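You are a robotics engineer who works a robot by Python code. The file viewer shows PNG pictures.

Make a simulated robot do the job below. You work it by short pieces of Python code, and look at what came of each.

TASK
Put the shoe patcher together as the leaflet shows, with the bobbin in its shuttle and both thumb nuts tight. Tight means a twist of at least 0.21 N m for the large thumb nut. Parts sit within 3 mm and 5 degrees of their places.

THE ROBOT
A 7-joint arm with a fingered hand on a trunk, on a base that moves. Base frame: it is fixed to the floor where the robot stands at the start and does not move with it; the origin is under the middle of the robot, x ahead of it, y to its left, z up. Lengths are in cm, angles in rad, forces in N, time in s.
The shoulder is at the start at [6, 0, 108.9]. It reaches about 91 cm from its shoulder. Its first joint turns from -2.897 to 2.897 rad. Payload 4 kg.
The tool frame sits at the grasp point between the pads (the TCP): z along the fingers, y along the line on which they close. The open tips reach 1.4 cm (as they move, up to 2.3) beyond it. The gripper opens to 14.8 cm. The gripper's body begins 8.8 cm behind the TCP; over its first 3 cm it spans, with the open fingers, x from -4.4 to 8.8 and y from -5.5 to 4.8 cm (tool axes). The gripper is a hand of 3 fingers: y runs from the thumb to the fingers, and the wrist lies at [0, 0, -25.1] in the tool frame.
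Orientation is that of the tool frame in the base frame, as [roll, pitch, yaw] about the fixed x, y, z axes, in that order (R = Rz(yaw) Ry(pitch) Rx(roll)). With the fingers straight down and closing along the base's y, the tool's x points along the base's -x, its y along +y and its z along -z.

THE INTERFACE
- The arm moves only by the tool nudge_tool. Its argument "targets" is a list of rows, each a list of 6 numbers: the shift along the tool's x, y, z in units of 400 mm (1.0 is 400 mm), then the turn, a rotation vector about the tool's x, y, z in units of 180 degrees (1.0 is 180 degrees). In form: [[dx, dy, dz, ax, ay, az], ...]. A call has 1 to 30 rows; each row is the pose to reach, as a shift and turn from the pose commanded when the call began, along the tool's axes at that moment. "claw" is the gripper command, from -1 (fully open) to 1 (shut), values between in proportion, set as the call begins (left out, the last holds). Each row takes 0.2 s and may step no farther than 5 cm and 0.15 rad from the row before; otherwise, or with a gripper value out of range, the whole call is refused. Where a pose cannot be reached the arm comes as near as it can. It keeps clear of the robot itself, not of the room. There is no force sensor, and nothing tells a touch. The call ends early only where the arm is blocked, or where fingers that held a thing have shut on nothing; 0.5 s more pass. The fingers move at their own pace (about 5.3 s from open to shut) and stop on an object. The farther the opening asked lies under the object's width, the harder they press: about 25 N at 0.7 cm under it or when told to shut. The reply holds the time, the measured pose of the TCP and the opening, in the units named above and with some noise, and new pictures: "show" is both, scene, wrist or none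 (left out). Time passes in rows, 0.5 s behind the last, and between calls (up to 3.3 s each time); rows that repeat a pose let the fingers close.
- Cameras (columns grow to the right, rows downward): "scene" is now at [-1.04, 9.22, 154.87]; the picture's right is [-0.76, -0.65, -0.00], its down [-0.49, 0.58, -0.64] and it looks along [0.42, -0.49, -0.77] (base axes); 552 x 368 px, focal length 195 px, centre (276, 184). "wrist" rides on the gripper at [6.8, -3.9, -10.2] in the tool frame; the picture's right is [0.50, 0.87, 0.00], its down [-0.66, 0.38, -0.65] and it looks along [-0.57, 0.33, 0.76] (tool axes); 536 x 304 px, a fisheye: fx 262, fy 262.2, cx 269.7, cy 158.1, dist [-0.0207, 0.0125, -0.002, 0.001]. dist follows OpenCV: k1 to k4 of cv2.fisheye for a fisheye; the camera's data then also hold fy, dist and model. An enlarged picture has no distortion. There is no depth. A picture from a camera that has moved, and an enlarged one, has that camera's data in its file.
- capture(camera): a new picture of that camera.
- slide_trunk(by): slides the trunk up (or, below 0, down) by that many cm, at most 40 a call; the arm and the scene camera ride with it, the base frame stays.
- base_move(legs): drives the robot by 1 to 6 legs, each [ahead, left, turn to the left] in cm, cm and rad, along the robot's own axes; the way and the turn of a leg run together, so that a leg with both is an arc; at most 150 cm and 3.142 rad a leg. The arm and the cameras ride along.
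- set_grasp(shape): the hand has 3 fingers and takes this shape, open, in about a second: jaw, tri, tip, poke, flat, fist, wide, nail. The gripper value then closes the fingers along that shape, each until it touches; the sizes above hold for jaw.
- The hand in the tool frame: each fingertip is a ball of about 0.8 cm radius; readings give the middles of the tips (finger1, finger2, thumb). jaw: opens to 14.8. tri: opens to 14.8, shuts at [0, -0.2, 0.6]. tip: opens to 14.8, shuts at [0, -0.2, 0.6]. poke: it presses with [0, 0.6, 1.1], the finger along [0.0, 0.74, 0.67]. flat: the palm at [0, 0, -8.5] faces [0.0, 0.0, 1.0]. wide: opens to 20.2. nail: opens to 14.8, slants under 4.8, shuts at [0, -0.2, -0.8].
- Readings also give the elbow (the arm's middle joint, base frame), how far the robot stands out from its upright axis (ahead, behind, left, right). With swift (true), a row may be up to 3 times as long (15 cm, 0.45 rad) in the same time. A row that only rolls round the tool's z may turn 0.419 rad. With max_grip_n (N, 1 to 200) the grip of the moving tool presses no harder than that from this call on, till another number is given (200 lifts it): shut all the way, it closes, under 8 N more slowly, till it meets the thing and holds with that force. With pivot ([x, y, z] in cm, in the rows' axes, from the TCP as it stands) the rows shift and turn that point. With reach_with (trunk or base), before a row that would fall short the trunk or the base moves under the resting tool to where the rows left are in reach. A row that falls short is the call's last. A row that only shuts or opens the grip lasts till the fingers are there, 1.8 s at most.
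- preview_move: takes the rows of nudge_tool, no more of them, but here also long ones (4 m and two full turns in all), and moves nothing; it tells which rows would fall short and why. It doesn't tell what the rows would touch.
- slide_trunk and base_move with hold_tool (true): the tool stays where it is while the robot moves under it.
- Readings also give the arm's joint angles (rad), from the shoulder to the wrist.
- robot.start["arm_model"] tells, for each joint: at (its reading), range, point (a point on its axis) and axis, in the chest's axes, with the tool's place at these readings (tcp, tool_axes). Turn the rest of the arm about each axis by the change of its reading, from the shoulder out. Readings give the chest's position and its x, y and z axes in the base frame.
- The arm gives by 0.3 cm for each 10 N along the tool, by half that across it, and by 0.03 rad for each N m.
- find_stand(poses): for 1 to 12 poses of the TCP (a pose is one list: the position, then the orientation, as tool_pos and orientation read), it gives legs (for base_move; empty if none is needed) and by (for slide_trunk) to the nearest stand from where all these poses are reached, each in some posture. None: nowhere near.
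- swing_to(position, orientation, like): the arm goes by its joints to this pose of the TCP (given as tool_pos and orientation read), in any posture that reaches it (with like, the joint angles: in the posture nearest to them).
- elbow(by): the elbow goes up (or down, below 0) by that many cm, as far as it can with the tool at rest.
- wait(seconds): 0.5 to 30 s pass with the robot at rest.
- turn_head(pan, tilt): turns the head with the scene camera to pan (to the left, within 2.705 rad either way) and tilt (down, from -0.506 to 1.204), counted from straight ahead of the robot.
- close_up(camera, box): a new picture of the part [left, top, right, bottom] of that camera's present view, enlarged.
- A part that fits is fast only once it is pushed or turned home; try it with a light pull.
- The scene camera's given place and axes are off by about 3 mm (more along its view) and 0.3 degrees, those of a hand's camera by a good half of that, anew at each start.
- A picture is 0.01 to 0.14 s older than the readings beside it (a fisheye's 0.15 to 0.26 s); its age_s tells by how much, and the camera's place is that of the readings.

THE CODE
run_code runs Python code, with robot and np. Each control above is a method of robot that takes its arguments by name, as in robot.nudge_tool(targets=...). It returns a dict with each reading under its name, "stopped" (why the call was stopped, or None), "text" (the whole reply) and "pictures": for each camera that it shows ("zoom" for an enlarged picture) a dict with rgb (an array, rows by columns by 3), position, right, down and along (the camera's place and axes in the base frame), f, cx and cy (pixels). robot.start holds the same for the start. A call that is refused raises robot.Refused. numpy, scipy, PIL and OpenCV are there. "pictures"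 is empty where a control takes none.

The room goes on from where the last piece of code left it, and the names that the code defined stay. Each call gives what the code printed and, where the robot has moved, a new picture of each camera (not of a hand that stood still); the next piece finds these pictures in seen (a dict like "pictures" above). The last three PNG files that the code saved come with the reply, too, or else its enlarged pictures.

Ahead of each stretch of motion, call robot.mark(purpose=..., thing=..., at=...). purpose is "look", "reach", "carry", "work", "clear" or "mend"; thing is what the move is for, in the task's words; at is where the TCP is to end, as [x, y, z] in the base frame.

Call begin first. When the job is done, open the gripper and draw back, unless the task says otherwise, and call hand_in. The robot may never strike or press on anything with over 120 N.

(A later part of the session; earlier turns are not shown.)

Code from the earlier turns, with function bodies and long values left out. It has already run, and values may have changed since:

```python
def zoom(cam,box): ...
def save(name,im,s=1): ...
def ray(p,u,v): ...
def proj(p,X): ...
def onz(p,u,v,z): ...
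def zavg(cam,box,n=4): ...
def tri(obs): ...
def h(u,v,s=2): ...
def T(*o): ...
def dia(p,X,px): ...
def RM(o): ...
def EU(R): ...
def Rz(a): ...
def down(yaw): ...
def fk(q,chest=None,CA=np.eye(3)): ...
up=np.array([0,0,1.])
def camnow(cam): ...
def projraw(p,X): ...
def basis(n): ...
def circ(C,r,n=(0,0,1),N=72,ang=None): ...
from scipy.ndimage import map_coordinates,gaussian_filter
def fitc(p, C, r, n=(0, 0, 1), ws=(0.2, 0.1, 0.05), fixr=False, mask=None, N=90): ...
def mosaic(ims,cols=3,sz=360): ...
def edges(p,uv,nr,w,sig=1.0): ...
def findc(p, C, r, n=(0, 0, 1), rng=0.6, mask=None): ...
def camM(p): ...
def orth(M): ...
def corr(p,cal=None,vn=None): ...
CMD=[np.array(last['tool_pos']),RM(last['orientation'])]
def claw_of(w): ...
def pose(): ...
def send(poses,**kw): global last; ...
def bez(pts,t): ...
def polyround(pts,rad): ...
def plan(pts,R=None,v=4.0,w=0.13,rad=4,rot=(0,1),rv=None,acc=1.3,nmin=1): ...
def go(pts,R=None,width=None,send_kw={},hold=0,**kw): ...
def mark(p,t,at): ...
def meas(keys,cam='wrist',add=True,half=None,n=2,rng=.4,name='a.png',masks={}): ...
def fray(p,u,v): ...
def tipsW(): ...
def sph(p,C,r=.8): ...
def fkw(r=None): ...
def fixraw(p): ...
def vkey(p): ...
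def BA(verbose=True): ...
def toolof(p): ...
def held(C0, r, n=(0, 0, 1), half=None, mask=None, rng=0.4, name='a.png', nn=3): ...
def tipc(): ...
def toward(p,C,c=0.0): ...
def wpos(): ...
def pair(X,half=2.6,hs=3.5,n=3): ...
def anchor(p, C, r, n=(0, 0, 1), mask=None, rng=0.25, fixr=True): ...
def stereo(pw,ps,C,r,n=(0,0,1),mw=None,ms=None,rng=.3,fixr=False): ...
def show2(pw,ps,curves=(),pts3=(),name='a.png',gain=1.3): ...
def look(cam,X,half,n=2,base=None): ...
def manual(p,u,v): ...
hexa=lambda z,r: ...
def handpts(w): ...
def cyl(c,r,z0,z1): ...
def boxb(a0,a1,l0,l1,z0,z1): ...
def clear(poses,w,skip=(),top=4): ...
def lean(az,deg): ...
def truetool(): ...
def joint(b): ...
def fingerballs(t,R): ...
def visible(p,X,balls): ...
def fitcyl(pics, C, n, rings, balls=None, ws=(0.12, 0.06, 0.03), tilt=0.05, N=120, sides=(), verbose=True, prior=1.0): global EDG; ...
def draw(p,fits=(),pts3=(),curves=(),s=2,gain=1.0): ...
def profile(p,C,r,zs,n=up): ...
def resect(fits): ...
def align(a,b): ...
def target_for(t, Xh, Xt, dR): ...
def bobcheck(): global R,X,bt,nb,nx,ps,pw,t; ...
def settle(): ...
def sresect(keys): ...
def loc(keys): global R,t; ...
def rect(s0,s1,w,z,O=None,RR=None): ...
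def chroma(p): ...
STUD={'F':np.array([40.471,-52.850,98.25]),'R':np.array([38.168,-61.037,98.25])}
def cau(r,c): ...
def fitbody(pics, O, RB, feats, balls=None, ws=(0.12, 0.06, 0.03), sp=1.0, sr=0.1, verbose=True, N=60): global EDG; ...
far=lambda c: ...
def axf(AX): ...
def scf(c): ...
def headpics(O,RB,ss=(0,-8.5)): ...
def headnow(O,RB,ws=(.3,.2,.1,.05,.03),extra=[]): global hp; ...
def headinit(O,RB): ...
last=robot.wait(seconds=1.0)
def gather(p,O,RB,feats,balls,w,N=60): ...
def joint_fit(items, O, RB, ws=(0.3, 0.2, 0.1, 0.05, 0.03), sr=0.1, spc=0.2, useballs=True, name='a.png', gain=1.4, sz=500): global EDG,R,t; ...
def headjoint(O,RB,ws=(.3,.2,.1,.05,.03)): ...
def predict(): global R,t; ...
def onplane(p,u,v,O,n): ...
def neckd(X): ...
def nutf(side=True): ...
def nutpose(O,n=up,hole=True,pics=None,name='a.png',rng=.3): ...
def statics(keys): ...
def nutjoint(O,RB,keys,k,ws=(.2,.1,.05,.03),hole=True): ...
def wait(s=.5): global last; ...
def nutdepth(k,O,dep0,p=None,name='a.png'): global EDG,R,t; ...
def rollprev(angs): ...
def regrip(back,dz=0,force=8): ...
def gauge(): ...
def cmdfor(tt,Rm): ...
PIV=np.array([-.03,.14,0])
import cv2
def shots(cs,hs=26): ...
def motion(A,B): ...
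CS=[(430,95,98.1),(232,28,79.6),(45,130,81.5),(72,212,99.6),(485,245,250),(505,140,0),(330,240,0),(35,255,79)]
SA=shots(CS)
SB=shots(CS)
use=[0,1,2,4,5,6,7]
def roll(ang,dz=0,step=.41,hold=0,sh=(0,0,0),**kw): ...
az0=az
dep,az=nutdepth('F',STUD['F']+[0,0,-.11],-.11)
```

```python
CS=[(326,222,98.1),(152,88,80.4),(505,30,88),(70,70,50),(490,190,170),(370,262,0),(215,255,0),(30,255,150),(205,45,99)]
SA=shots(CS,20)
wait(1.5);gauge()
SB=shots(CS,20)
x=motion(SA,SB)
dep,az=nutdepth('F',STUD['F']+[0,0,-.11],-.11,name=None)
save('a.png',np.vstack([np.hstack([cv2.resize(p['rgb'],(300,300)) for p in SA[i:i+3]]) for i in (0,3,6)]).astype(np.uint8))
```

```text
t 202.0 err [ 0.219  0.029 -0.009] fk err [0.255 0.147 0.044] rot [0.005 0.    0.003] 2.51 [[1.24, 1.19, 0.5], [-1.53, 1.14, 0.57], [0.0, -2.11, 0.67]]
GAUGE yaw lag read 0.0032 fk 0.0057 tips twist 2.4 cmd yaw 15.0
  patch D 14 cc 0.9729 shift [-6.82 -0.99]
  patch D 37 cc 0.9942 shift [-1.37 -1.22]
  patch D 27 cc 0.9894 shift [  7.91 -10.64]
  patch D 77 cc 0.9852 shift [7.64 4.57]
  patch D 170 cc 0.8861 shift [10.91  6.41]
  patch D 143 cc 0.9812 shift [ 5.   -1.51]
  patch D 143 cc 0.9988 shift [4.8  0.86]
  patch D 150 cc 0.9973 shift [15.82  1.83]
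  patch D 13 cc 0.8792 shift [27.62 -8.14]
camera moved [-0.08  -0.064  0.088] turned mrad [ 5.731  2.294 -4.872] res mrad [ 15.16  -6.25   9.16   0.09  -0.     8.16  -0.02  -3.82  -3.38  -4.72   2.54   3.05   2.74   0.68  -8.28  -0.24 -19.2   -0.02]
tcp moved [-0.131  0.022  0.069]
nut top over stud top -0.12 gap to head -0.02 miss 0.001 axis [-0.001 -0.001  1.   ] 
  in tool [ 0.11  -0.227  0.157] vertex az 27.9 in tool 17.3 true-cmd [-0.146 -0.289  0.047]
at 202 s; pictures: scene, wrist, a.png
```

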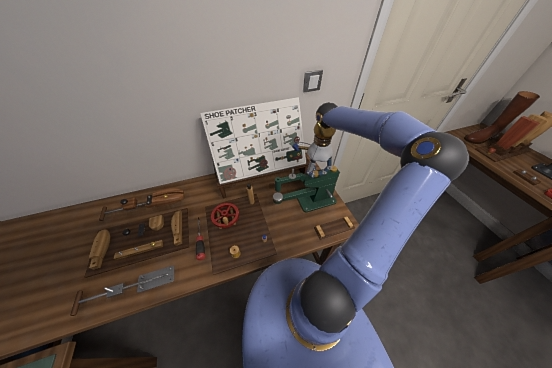

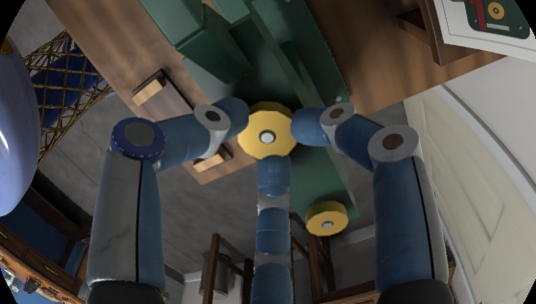

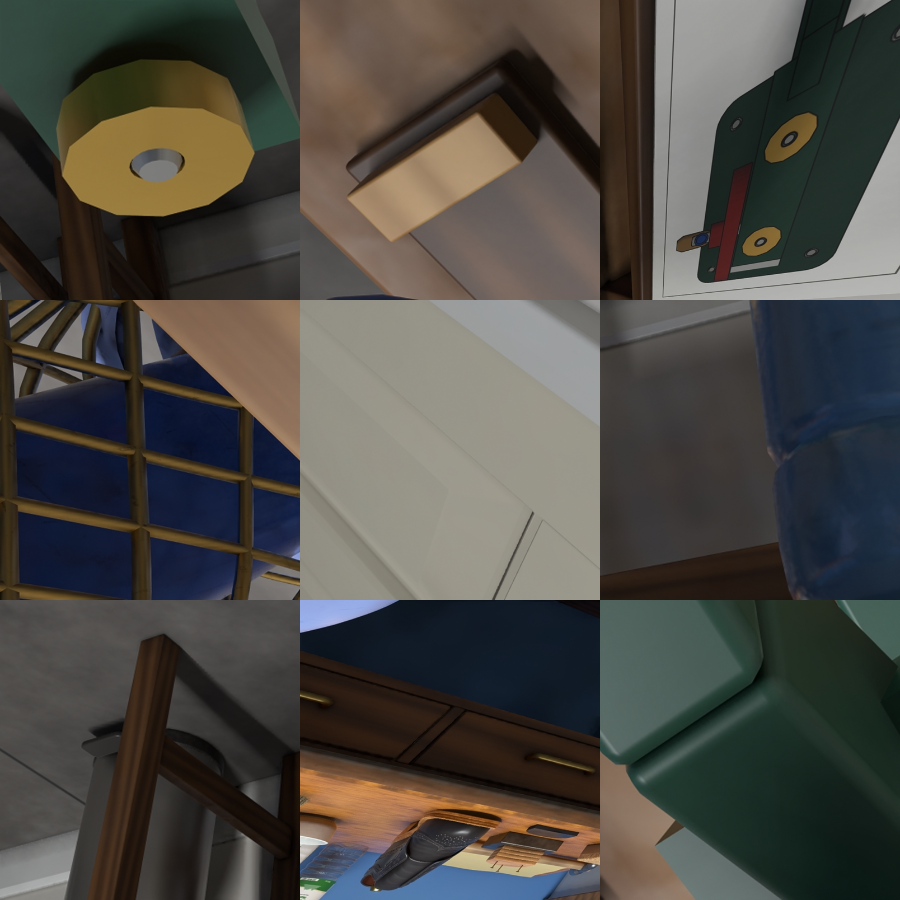

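```python
mark('work','front thumb nut',CMD[0])
az0=az
r=roll(np.radians(93),-.05,claw=1,max_grip_n=200,show='wrist');gauge()
save('b.png',r['pictures']['wrist']['rgb']);settle()
dep,az=nutdepth('F',STUD['F']+[0,0,-.12],-.12);print('nut turned',(az0-az+2)%30-2)
```

```text
t 203.4 stop None tcp [ 41.12 -53.49  97.93] err [ 0.399 -0.537 -0.259] rot [-0.    -0.004  0.003] w 2.12 
  q [-2.066, -0.634, -2.255, 1.653, -0.534, 1.112, 2.621] elbow [12.13, -42.54, 134.62] tips [[1.1, -0.38, 0.13], [0.78, 1.19, -0.47], [0.0, -1.51, 0.31]] chest z 108.8
  fk err [ 0.304 -0.406 -0.192]
GAUGE yaw lag read 0.0034 fk 0.0055 tips twist -47.4 cmd yaw -78.0
nut top over stud top -0.123 gap to head -0.023 miss 0.003 axis [0.003 0.001 1.   ] 
  in tool [-0.747  0.063 -0.066] vertex az 10.0 in tool 2.3 true-cmd [-0.03  -0.614 -0.127]
nut turned 17.899264568445886
at 203 s; pictures: scene, wrist, b.png, a.png
```

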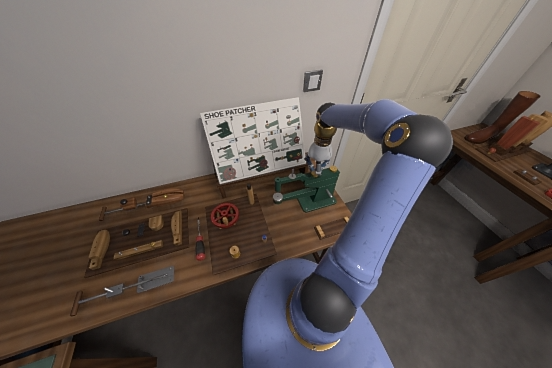

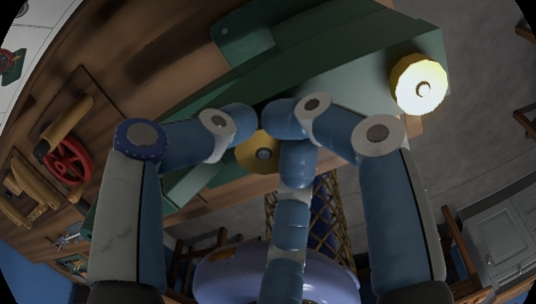

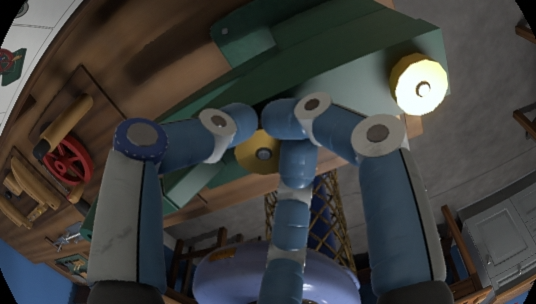

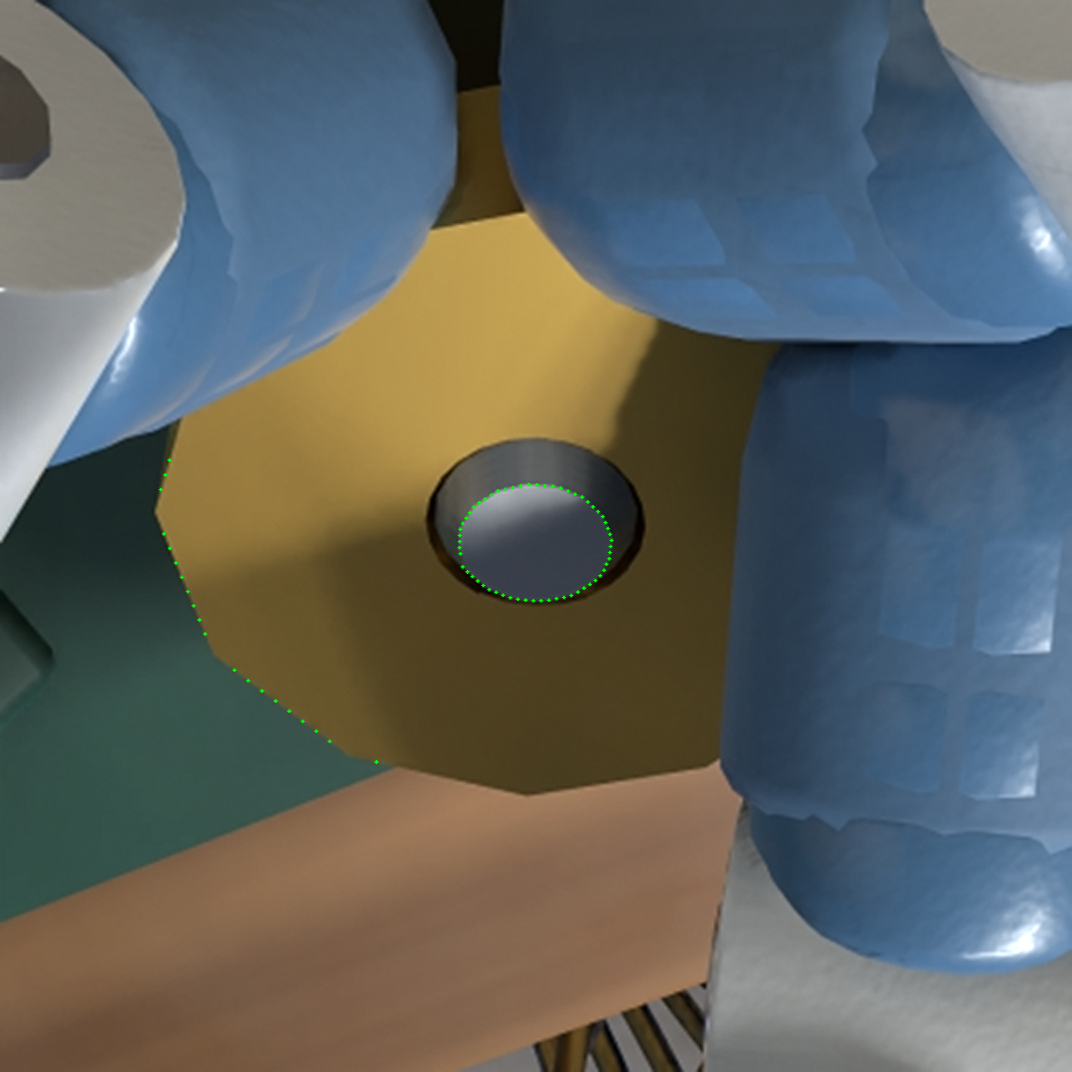

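```python
mark('clear','front thumb nut',CMD[0])
send([(CMD[0],CMD[1])],claw=claw_of(3.8),max_grip_n=25);gauge();settle()
nutdepth('R',STUD['R']+[0,0,-.11],-.11,name=None)
dep,az=nutdepth('F',STUD['F']+[0,0,-.11],-.11)
```

```text
t 204.9 stop None tcp [ 40.76 -53.3   98.87] err [ 0.039 -0.347  0.681] rot [-0.003 -0.002  0.001] w 3.85 
  q [-2.065, -0.621, -2.25, 1.648, -0.525, 1.126, 2.62] elbow [11.9, -42.19, 134.88] tips [[2.49, 1.39, 0.51], [-1.01, 1.29, -0.03], [-0.02, -2.74, 0.62]] chest z 108.88
GAUGE yaw lag read 0.0014 fk 0.0030 tips twist -7.7 cmd yaw -78.0
nut top over stud top -0.125 gap to head -0.025 miss 0.0 axis [-0. -0.  1.] 
  in tool [7.172 3.904 0.65 ] vertex az 27.8 in tool 14.4 true-cmd [-0.251 -0.249  0.576]
nut top over stud top -0.126 gap to head -0.026 miss 0.0 axis [-0.001  0.001  1.   ] 
  in tool [-0.306 -0.057  0.633] vertex az 13.8 in tool 28.4 true-cmd [-0.243 -0.207  0.569]
at 205 s; pictures: scene, wrist, a.png
```

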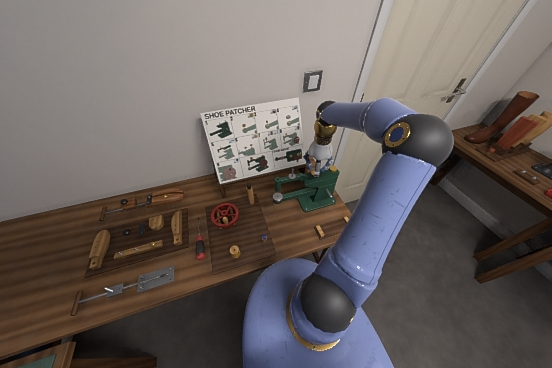

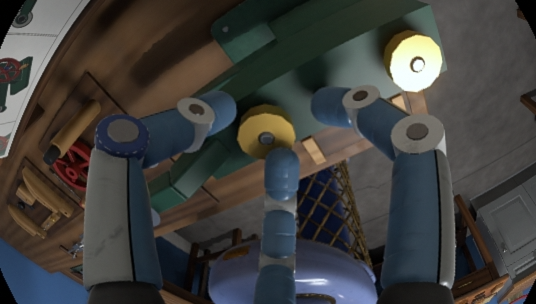

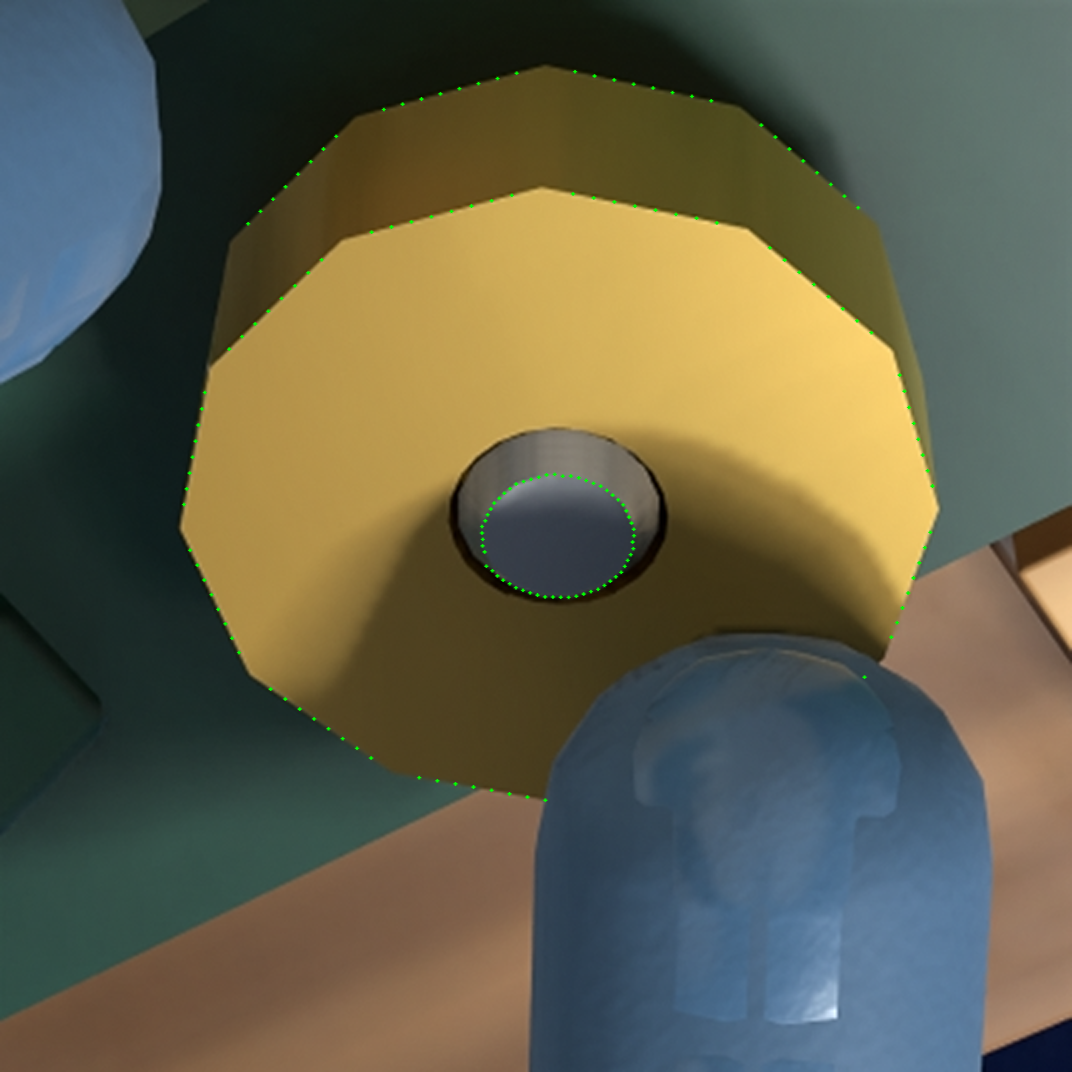

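```python
mark('mend','front thumb nut',CMD[0]+[0,0,1])
send([(CMD[0]+[0,0,.5],CMD[1]),(CMD[0]+[0,0,1.],CMD[1]),(CMD[0]+[0,0,1.],CMD[1])]);gauge();settle()
nutdepth('R',STUD['R']+[0,0,-.11],-.11,name=None)
dep,az=nutdepth('F',STUD['F']+[0,0,-.11],-.11,name=None)
def seam(k,n=8,name='a.png'):
    O=STUD[k]+[0,0,-.11];p=corr(look('wrist',O,2.0,n));O=findc(p,O,1.475,up,rng=.45)['C']
    g=np.asarray(p['rgb'],float).mean(2);d=g-gaussian_filter(g,3);d=d/(gaussian_filter(g,3)+10)
    save(name,cv2.resize(np.clip(128+d*4000,0,255).astype(np.uint8),None,fx=2,fy=2,interpolation=cv2.INTER_NEAREST));return p
p=seam('F')
```

```text
t 205.7 stop None tcp [ 40.81 -52.65  99.4 ] err [0.089 0.303 0.211] rot [ 0.    -0.002  0.003] w 3.94 
  q [-2.059, -0.611, -2.239, 1.649, -0.515, 1.138, 2.616] elbow [11.8, -41.69, 134.94] tips [[2.39, 1.3, 0.59], [-2.71, 1.52, 0.72], [-0.02, -2.74, 0.62]] chest z 108.66
GAUGE yaw lag read 0.0034 fk 0.0069 tips twist -0.4 cmd yaw -78.0
nut top over stud top -0.108 gap to head -0.008 miss 0.0 axis [-0.001  0.     1.   ] 
  in tool [7.528 4.073 1.093] vertex az 27.7 in tool 14.5 true-cmd [-0.166  0.133  0.062]
nut top over stud top -0.108 gap to head -0.008 miss 0.0 axis [-0.001  0.001  1.   ] 
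  in tool [0.05  0.1   1.132] vertex az 13.8 in tool 28.5 true-cmd [-0.165  0.17   0.086]
at 206 s; pictures: scene, wrist, a.png
```

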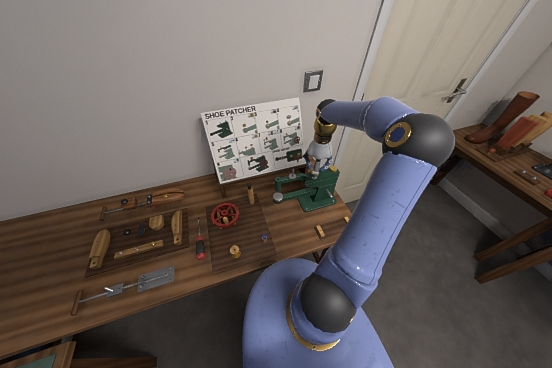

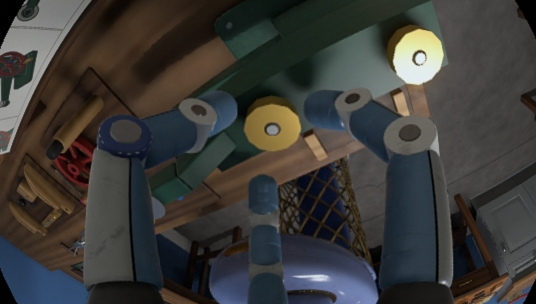

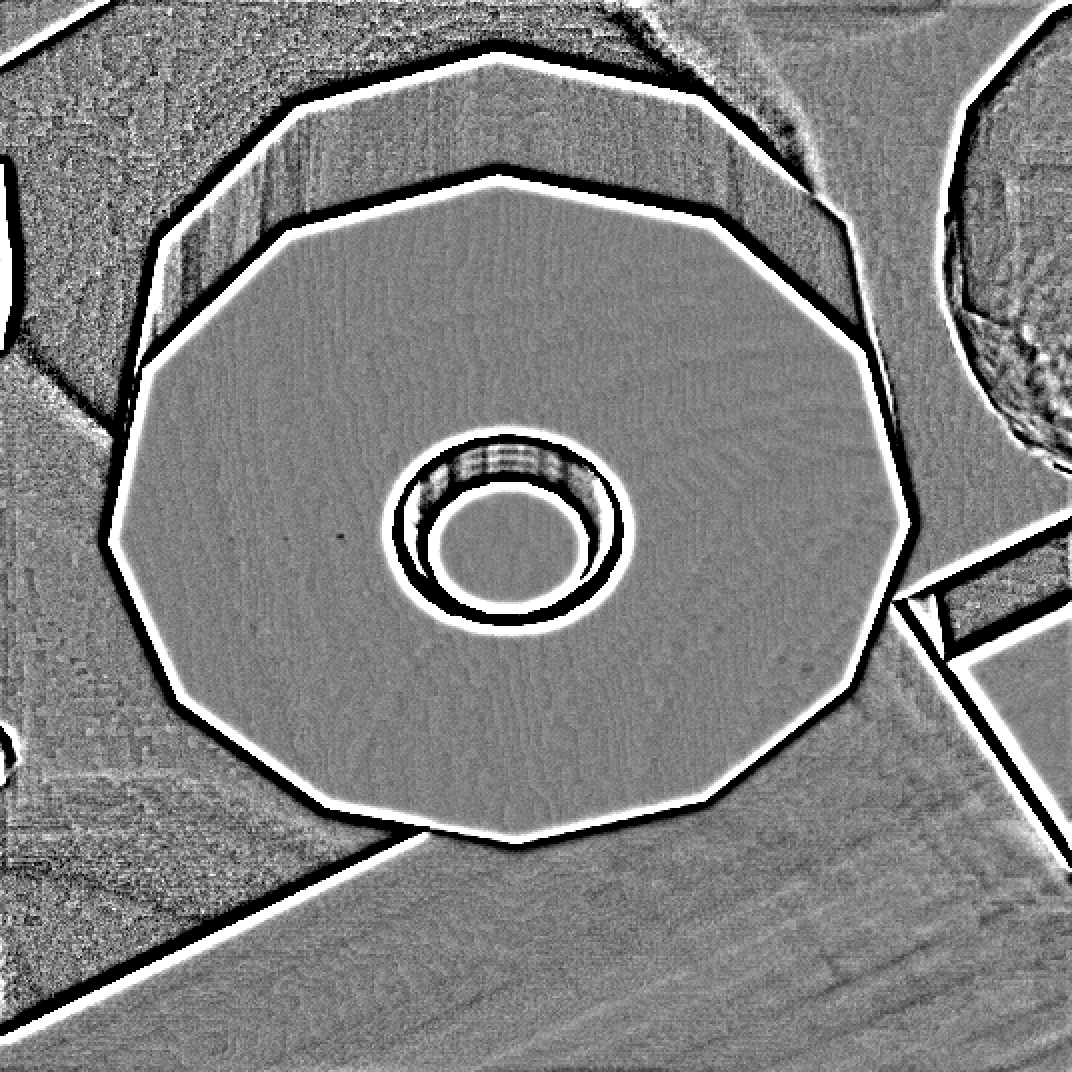

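```python
def seamaz(k,n=8):
    O=STUD[k]+[0,0,-.11];p=corr(look('wrist',O,2.0,n));O=findc(p,O,1.475,up,rng=.45)['C']
    return p,O
def brisk(angs,dz=0,**kw):
    c0,R0_=CMD[0].copy(),CMD[1].copy();a=np.cumsum(angs)
    return send([(c0+R0_@(PIV-Rz(u)@PIV+[0,0,-dz*u/a[-1]]),R0_@Rz(u)) for u in a],**kw)
mark('work','front thumb nut',CMD[0]-[0,0,.94])
roll(-np.radians(125),-.92)
r0=dict(last);gauge()
r1=send([(CMD[0],CMD[1])],claw=1,max_grip_n=200,show='wrist');gauge()
r2=brisk([.22,.41],-.02,show='wrist');gauge()
r3=send([(CMD[0],CMD[1])],claw=claw_of(3.7),show='wrist');gauge();settle()
az0=az
dep,az=nutdepth('F',STUD['F']+[0,0,-.11],-.11,name=None);print('nut turned',(az0-az+5)%30-5)
P=[r['pictures']['wrist'] for r in(r1,r2,r3)];print([p.get('age_s') for p in P])
save('a.png',np.vstack([cv2.resize(np.asarray(p['rgb'])[60:220,130:410],None,fx=3,fy=3,interpolation=cv2.INTER_CUBIC) for p in P]))
```

```text
t 207.6 stop None tcp [ 40.65 -52.66  98.44] err [0.154 0.175 0.171] rot [ 0.003 -0.002  0.007] w 3.83 
  q [-1.859, -0.897, -1.801, 1.672, -0.899, 1.326, 0.703] elbow [8.54, -48.74, 129.3] tips [[2.39, 1.3, 0.59], [-2.41, 1.41, 0.61], [-0.02, -2.74, 0.62]] chest z 108.67
  fk err [0.017 0.267 0.121]
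GAUGE yaw lag read 0.0067 fk 0.0069 tips twist -0.7 cmd yaw 47.0
t 209.1 stop None tcp [ 40.55 -52.7   98.33] err [0.054 0.135 0.061] rot [ 0.001 -0.     0.002] w 2.5 
  q [-1.859, -0.899, -1.803, 1.674, -0.899, 1.325, 0.707] elbow [8.54, -48.74, 129.3] tips [[1.71, 0.92, 0.49], [-1.6, 1.0, 0.48], [0.06, -1.75, 0.49]] chest z 108.67
GAUGE yaw lag read 0.0017 fk 0.0033 tips twist -0.6 cmd yaw 47.0
t 210.0 stop None tcp [ 40.57 -52.67  98.4 ] err [-0.011  0.139  0.151] rot [0.005 0.001 0.006] w 2.45 
  q [-1.899, -0.806, -1.92, 1.67, -0.792, 1.253, 1.267] elbow [9.56, -46.71, 131.07] tips [[1.79, 0.17, 0.46], [-1.41, 1.4, 0.36], [-0.02, -1.68, 0.51]] chest z 108.66
GAUGE yaw lag read 0.0057 fk 0.0034 tips twist -13.4 cmd yaw 10.9
t 211.4 stop None tcp [ 40.48 -52.65  98.37] err [-0.101  0.159  0.121] rot [0.005 0.001 0.006] w 3.73 
  q [-1.897, -0.806, -1.918, 1.67, -0.791, 1.253, 1.265] elbow [9.55, -46.61, 131.03] tips [[2.32, 1.25, 0.61], [-2.16, 1.46, 0.66], [0.09, -2.53, 0.58]] chest z 108.67
GAUGE yaw lag read 0.0057 fk 0.0041 tips twist -1.2 cmd yaw 10.9
nut top over stud top -0.107 gap to head -0.007 miss 0.0 axis [-0.001 -0.     1.   ] 
  in tool [ 0.157 -0.001  0.304] vertex az 13.9 in tool 27.3 true-cmd [-0.264 -0.073  0.197]
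nut turned -0.1482917498622296
[0.171, 0.175, 0.164]
at 211 s; pictures: scene, wrist, a.png
```

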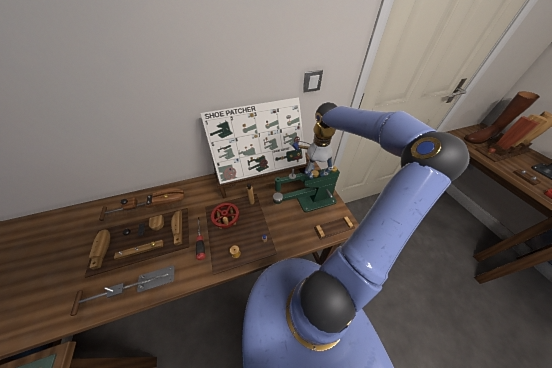

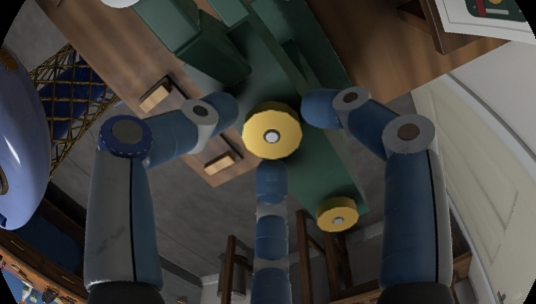

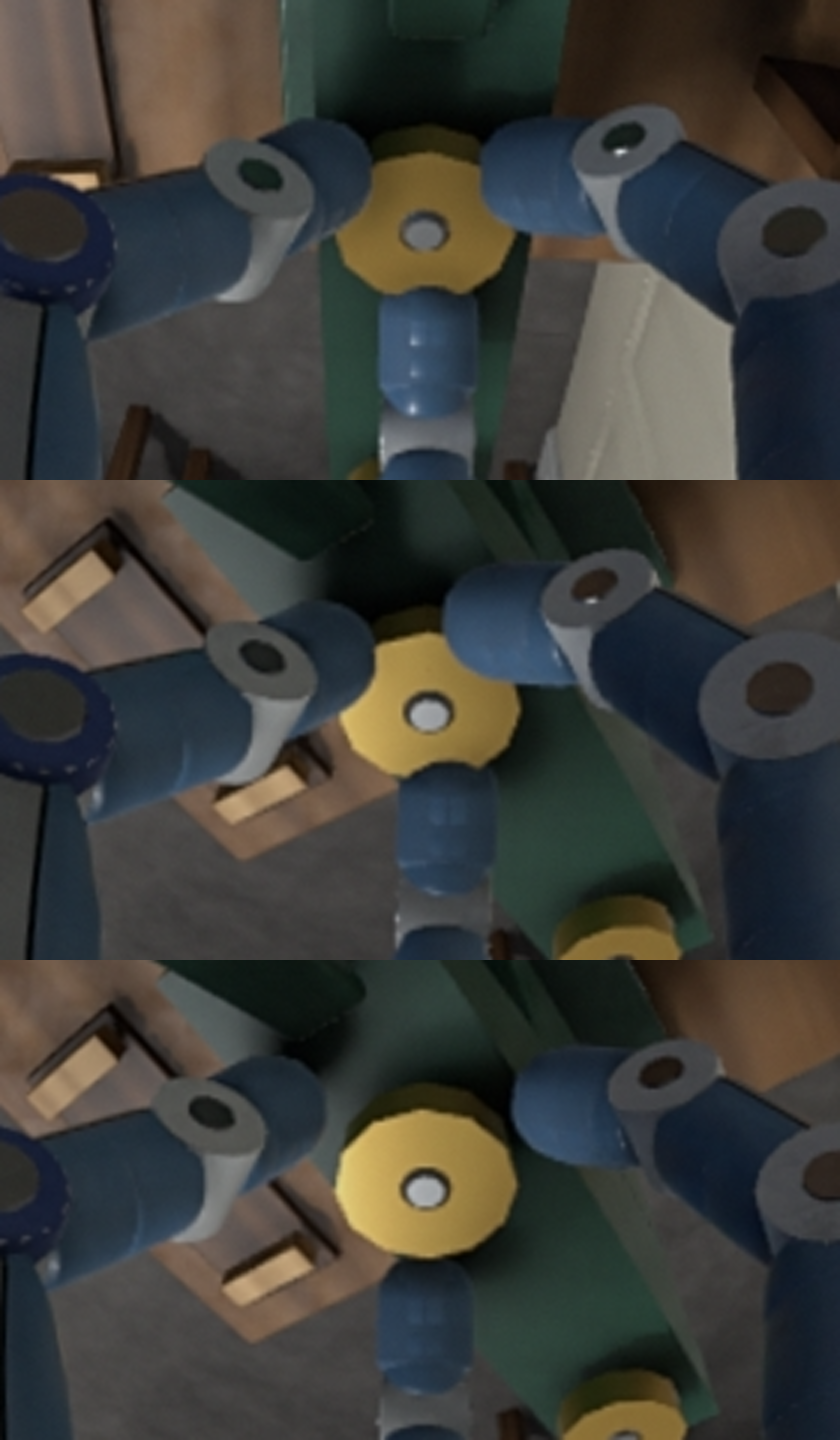

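```python
p=seam('F')
K=np.array([[262,0,269.7],[0,262.2,158.1],[0,0,1.]]);Dd=np.array([-0.0207,0.0125,-0.002,0.001])
def dirs(uv):
    x=(uv[:,0]-269.7)/262;y=(uv[:,1]-158.1)/262.2;rd=np.hypot(x,y);th=rd.copy()
    for i in range(10): th=rd/(1+Dd[0]*th**2+Dd[1]*th**4+Dd[2]*th**6+Dd[3]*th**8)
    return np.c_[x/rd*np.sin(th),y/rd*np.sin(th),np.cos(th)]
def flow(pa,pb):
    g=lambda p:cv2.cvtColor(np.asarray(p['rgb'],np.uint8),cv2.COLOR_RGB2GRAY)
    ga,gb=g(pa),g(pb);gb=np.clip(gb*(np.median(ga/(gb+.1))),0,255).astype(np.uint8)
    c=cv2.goodFeaturesToTrack(ga,200,.01,8);c2,st,er=cv2.calcOpticalFlowPyrLK(ga,gb,c,None,winSize=(13,13),maxLevel=1)
    return c[:,0],c2[:,0],er[:,0]
a,b,er=flow(P[1],P[2]);im=cv2.resize(np.asarray(P[1]['rgb'],np.uint8),None,fx=2.5,fy=2.5,interpolation=cv2.INTER_CUBIC)
for u,v,e in zip(a,b,er):
    if e<4: cv2.line(im,tuple((u*2.5).astype(int)),tuple((u*2.5+(v-u)*25).astype(int)),(255,0,0),1);cv2.circle(im,tuple((u*2.5).astype(int)),2,(0,255,0))
save('b.png',im)
```

```text
at 211 s; pictures: a.png, b.png
```

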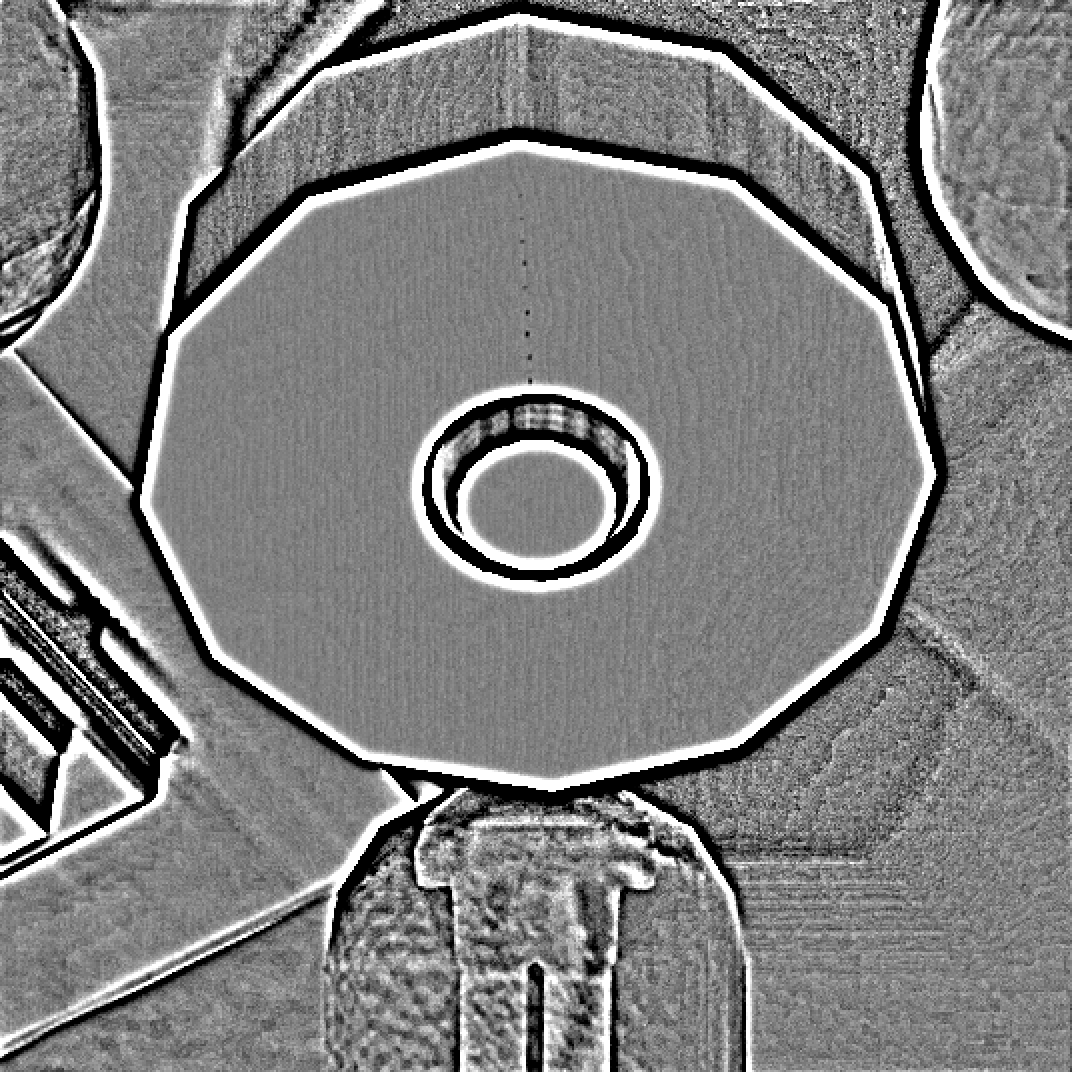

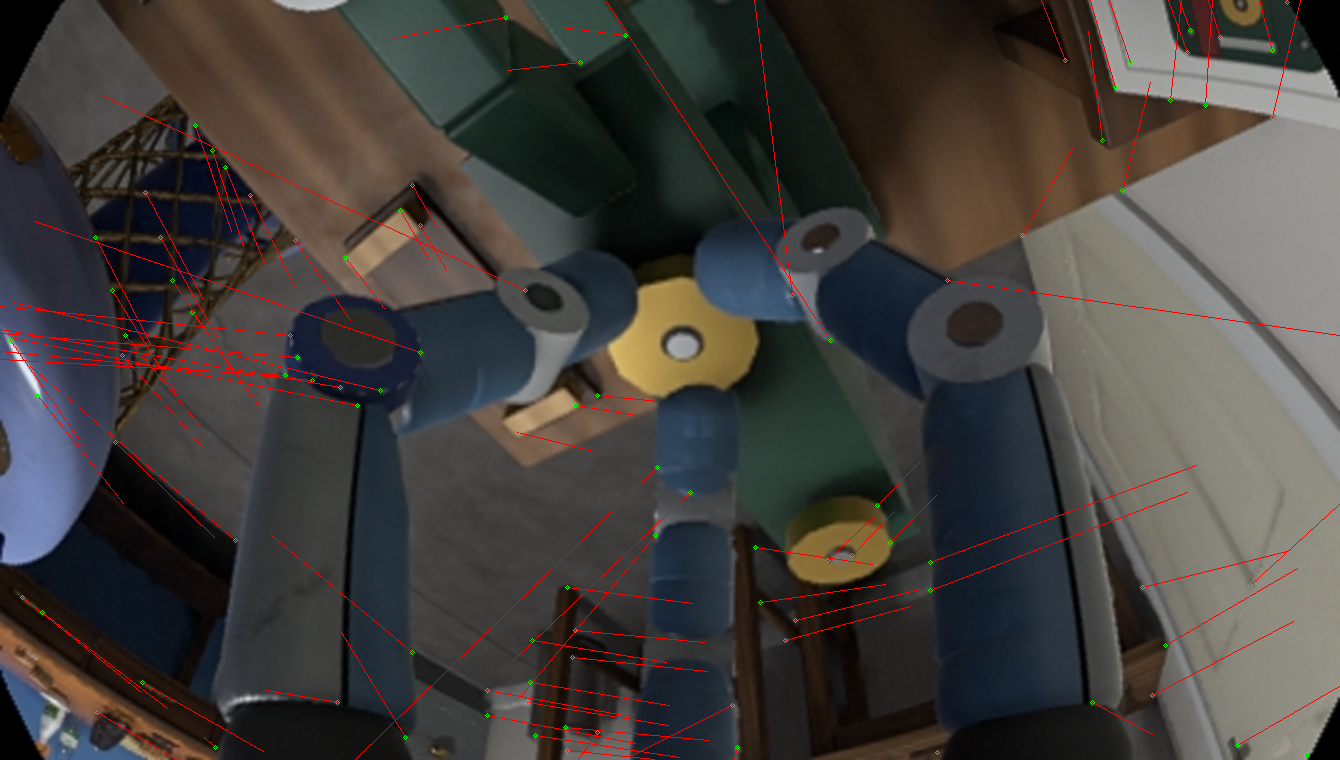

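```python
PIV=np.zeros(3)
c0=CMD[0]+CMD[1]@[.08,0,0];Rm=CMD[1]
mark('work','front thumb nut',c0-[0,0,.3])
send([(c0+[0,0,.8],Rm),(c0+[0,0,1.45],Rm)])
send([(c0+[0,0,z],Rm) for z in(1.45,1.45,1.45,1.4,1.3,1.1,.6,.1,-.3)],claw=claw_of(1.0));gauge();print(fkw()[0]-CMD[0])
settle();p=corr(look('wrist',STUD['F'],2.6,2));save('b.png',p['rgb'])
nutdepth('R',STUD['R']+[0,0,-.11],-.11,name=None)
```

```text
t 212.4 stop None tcp [ 40.77 -52.7   99.87] err [0.111 0.094 0.171] rot [0.005 0.001 0.006] w 3.73 
  q [-1.897, -0.791, -1.902, 1.648, -0.773, 1.283, 1.255] elbow [9.48, -46.13, 131.55] tips [[2.32, 1.25, 0.61], [-2.28, 1.28, 0.49], [0.09, -2.53, 0.58]] chest z 108.67
t 215.7 stop None tcp [ 40.65 -52.61  99.31] err [-0.009  0.184  1.361] rot [-0.004 -0.002  0.003] w 1.3 
  q [-1.902, -0.798, -1.913, 1.656, -0.789, 1.265, 1.264] elbow [9.78, -46.48, 131.5] tips [[1.06, 0.58, 0.41], [-1.09, 0.58, 0.39], [-0.02, -1.24, 0.66]] chest z 108.86
GAUGE yaw lag read 0.0027 fk 0.0034 tips twist -0.1 cmd yaw 10.9
[0.059 0.104 1.372]
nut top over stud top -0.123 gap to head -0.023 miss 0.0 axis [ 0.002 -0.001  1.   ] 
  in tool [-3.764  7.454  1.22 ] vertex az 27.8 in tool 13.3 true-cmd [-0.24  -0.196  1.364]
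at 216 s; pictures: scene, wrist, b.png
```

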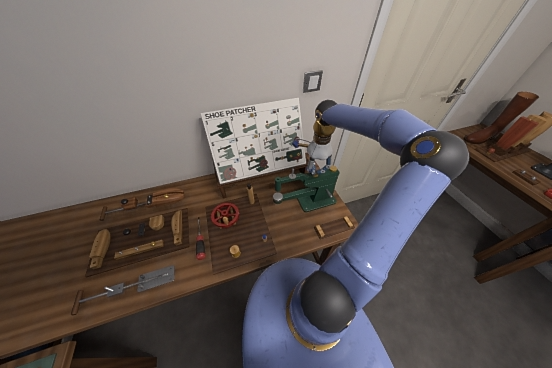

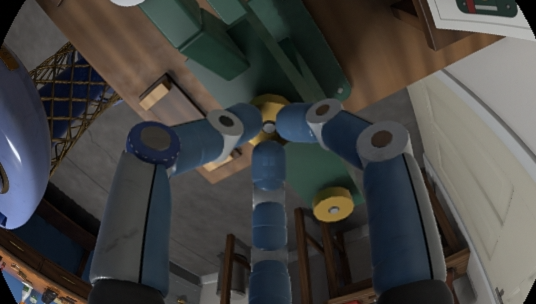

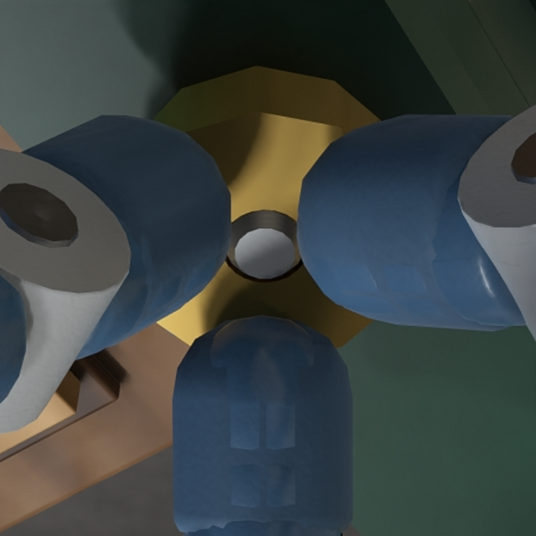

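```python
roll(np.radians(32),0,step=.2,hold=1);gauge()
settle();p=corr(look('wrist',STUD['F'],2.2,2));save('b.png',cv2.resize(np.asarray(p['rgb']).astype(np.uint8),None,fx=2,fy=2))
nutdepth('R',STUD['R']+[0,0,-.11],-.11,name=None)
try: nutdepth('F',STUD['F']+[0,0,-.12],-.12)
except Exception as e: print(e)
```

```text
t 216.9 stop None tcp [ 40.57 -52.42  99.11] err [-0.089  0.374  1.161] rot [ 0.001 -0.001  0.006] w 1.3 
  q [-1.944, -0.723, -2.021, 1.663, -0.689, 1.208, 1.754] elbow [10.69, -44.65, 132.81] tips [[1.06, 0.17, 0.32], [-0.33, 0.46, 0.24], [-0.03, -1.12, 0.44]] chest z 108.73
  fk err [-0.27   0.552  1.157]
GAUGE yaw lag read 0.0062 fk 0.0077 tips twist -15.6 cmd yaw -21.1
Traceback (most recent call last):
  File "code110", line 4, in <module>
    nutdepth('R',STUD['R']+[0,0,-.11],-.11,name=None)
    ~~~~~~~~^^^^^^^^^^^^^^^^^^^^^^^^^^^^^^^^^^^^^^^^^
  File "code76", line 9, in nutdepth
    RB=Rz(a);M,e,nr,s=gather(p,O,RB,NUT[1:],fb,.06);r=np.sum((proj(p,M@RB.T+O)-e)*nr,1);sc=np.median(abs(r-np.median(r)))
             ^^^^^^^^
TypeError: cannot unpack non-iterable NoneType object
at 217 s; pictures: scene, wrist, b.png
```

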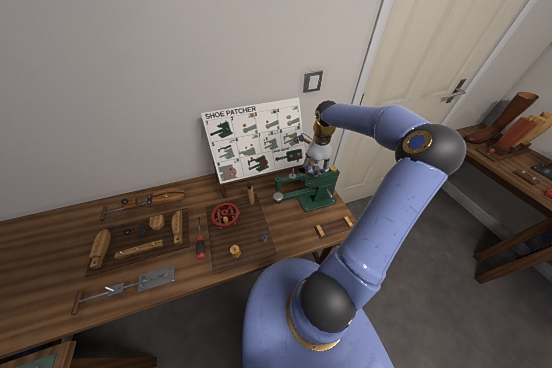

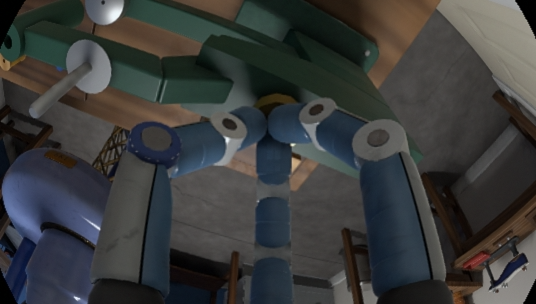

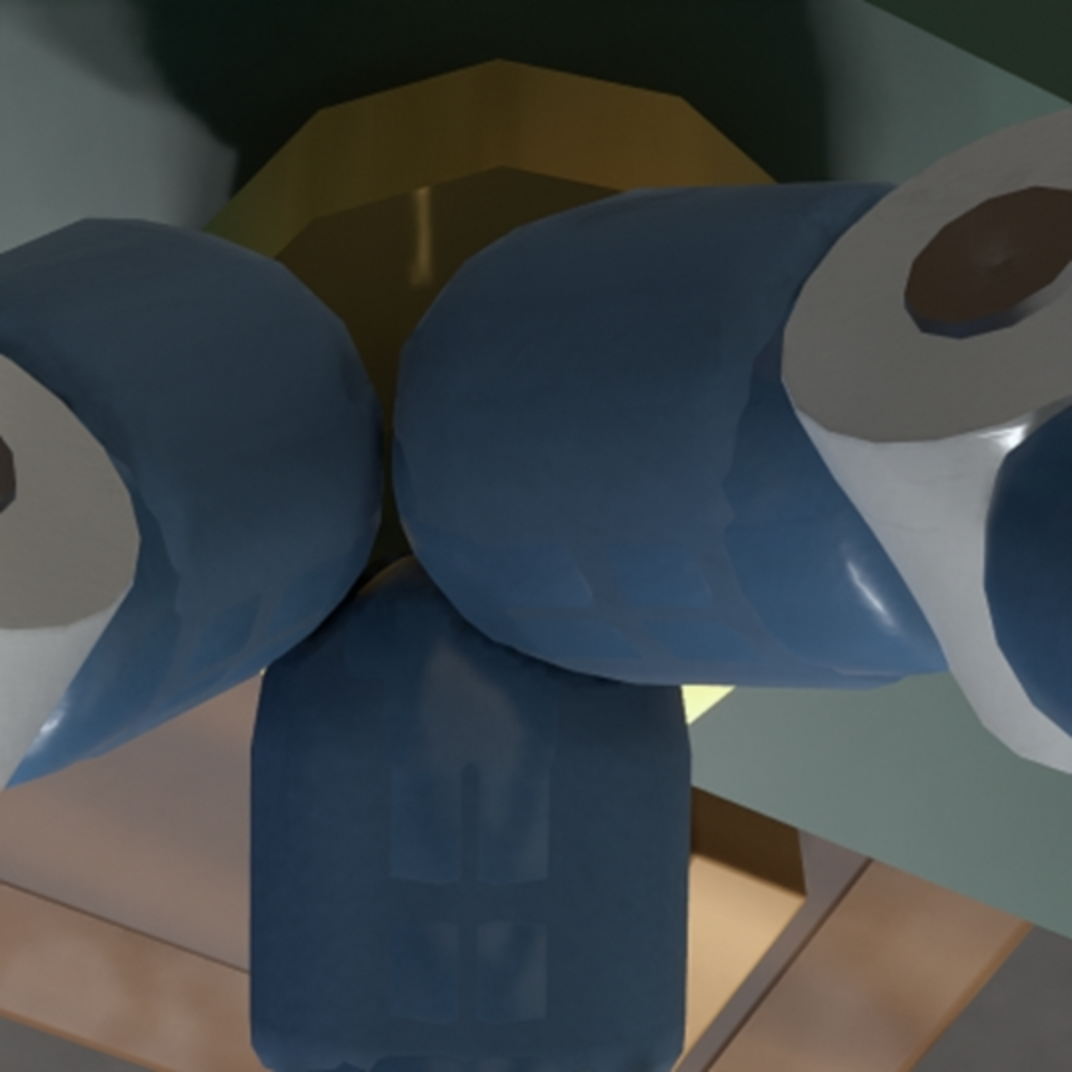

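```python
CS=[(500,225,0),(455,275,260),(25,150,20),(370,52,79.6),(88,65,99.45),(490,150,0),(300,170,79),(205,280,220)]
SA=shots(CS,22)
mark('clear','front thumb nut',CMD[0]+[0,0,1.8])
send([(CMD[0]+[0,0,z],CMD[1]) for z in(.7,1.5,1.8,1.8)]);gauge();print(fkw()[0]-CMD[0]);settle()
SB=shots(CS,22)
x=motion(SA,SB)
p=corr(look('wrist',STUD['F'],2.2,2));save('b.png',cv2.resize(np.asarray(p['rgb']).astype(np.uint8),None,fx=2,fy=2))
save('c.png',np.vstack([np.hstack([cv2.resize(p['rgb'],(250,250)) for p in S_[i:i+4]]) for S_ in(SA,SB) for i in (0,4)]).astype(np.uint8))
try: nutdepth('F',STUD['F']+[0,0,-.11],-.11)
except Exception as e: print(e)
```

```text
t 218.0 stop stopped in row 4: the held thing left the tool; the commanded pose is now the measured one tcp [ 40.66 -52.72  99.91] err [0.001 0.074 0.161] rot [0.002 0.001 0.   ] w 0.98 
  q [-1.943, -0.71, -2.014, 1.649, -0.677, 1.227, 1.754] elbow [9.98, -44.37, 133.24] tips [[1.08, 0.67, 0.65], [-1.1, 0.75, 0.6], [0.01, -1.26, 0.62]] chest z 108.8
clock: 218.0
tool_pos: [40.66, -52.72, 99.91]
orientation: [-3.14, 0.002, -0.368]
width: 0.98
shape: jaw
fingertips: [[1.08, 0.67, 0.65], [-1.1, 0.75, 0.6], [0.01, -1.26, 0.62]]
joint angles: [-1.943, -0.71, -2.014, 1.649, -0.677, 1.227, 1.754]
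elbow: [9.98, -44.37, 133.24]
joints allow a turn about the tool's z of: [1.396, -5.061]
trunk travel left (down, up): [-52.3, 6.7]
robot x, y, heading: [-1.34, -20.22, -0.263]
stands out: [58.7, 31.2, 32.6, 31.0]
chest position: [-1.12, -20.21, 108.8]
chest axes: [[0.9654, -0.2608, -0.0001], [0.2608, 0.9654, 0.0], [0.0001, 0.0, 1.0]]
head pan, tilt: [-0.332, 0.852]
stopped in row 4: the held thing left the tool; the commanded pose is now the measured one
GAUGE yaw lag read 0.0002 fk -0.0008 tips twist -0.7 cmd yaw -21.1
[0.206 0.318 0.247]
  patch D 144 cc 0.9556 shift [ 48.59 -10.65]
  patch D 260 cc 0.6402 shift [-64.05 113.22]
  patch D 118 cc 0.9240 shift [ 77.31 -12.62]
  patch D 39 cc 0.9981 shift [ 4.5  -7.41]
  patch D 13 cc 0.8771 shift [38.95 10.31]
  patch D 144 cc 0.9906 shift [ 39.77 -13.75]
  patch D 40 cc 0.6937 shift [-5.06 -1.11]
  patch D 220 cc 0.9863 shift [ 26.57 -10.03]
camera moved [ 0.185  0.206 -0.186] turned mrad [ 17.451  14.404 -16.815] res mrad [ -21.61    1.24   90.5  -123.5   -50.05    3.66   25.69    3.28   -0.     -0.    -12.78    4.35   35.16   -3.15    0.     -0.06]
tcp moved [ 0.018  0.5   -0.108]
nut top over stud top -0.306 gap to head -0.206 miss 0.013 axis [0.015 0.055 0.998] 
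  in tool [0.224 0.446 2.134] vertex az 5.7 in tool 3.2 true-cmd [-0.233  0.438  0.329]
at 218 s; pictures: scene, wrist, b.png, c.png, a.png
```

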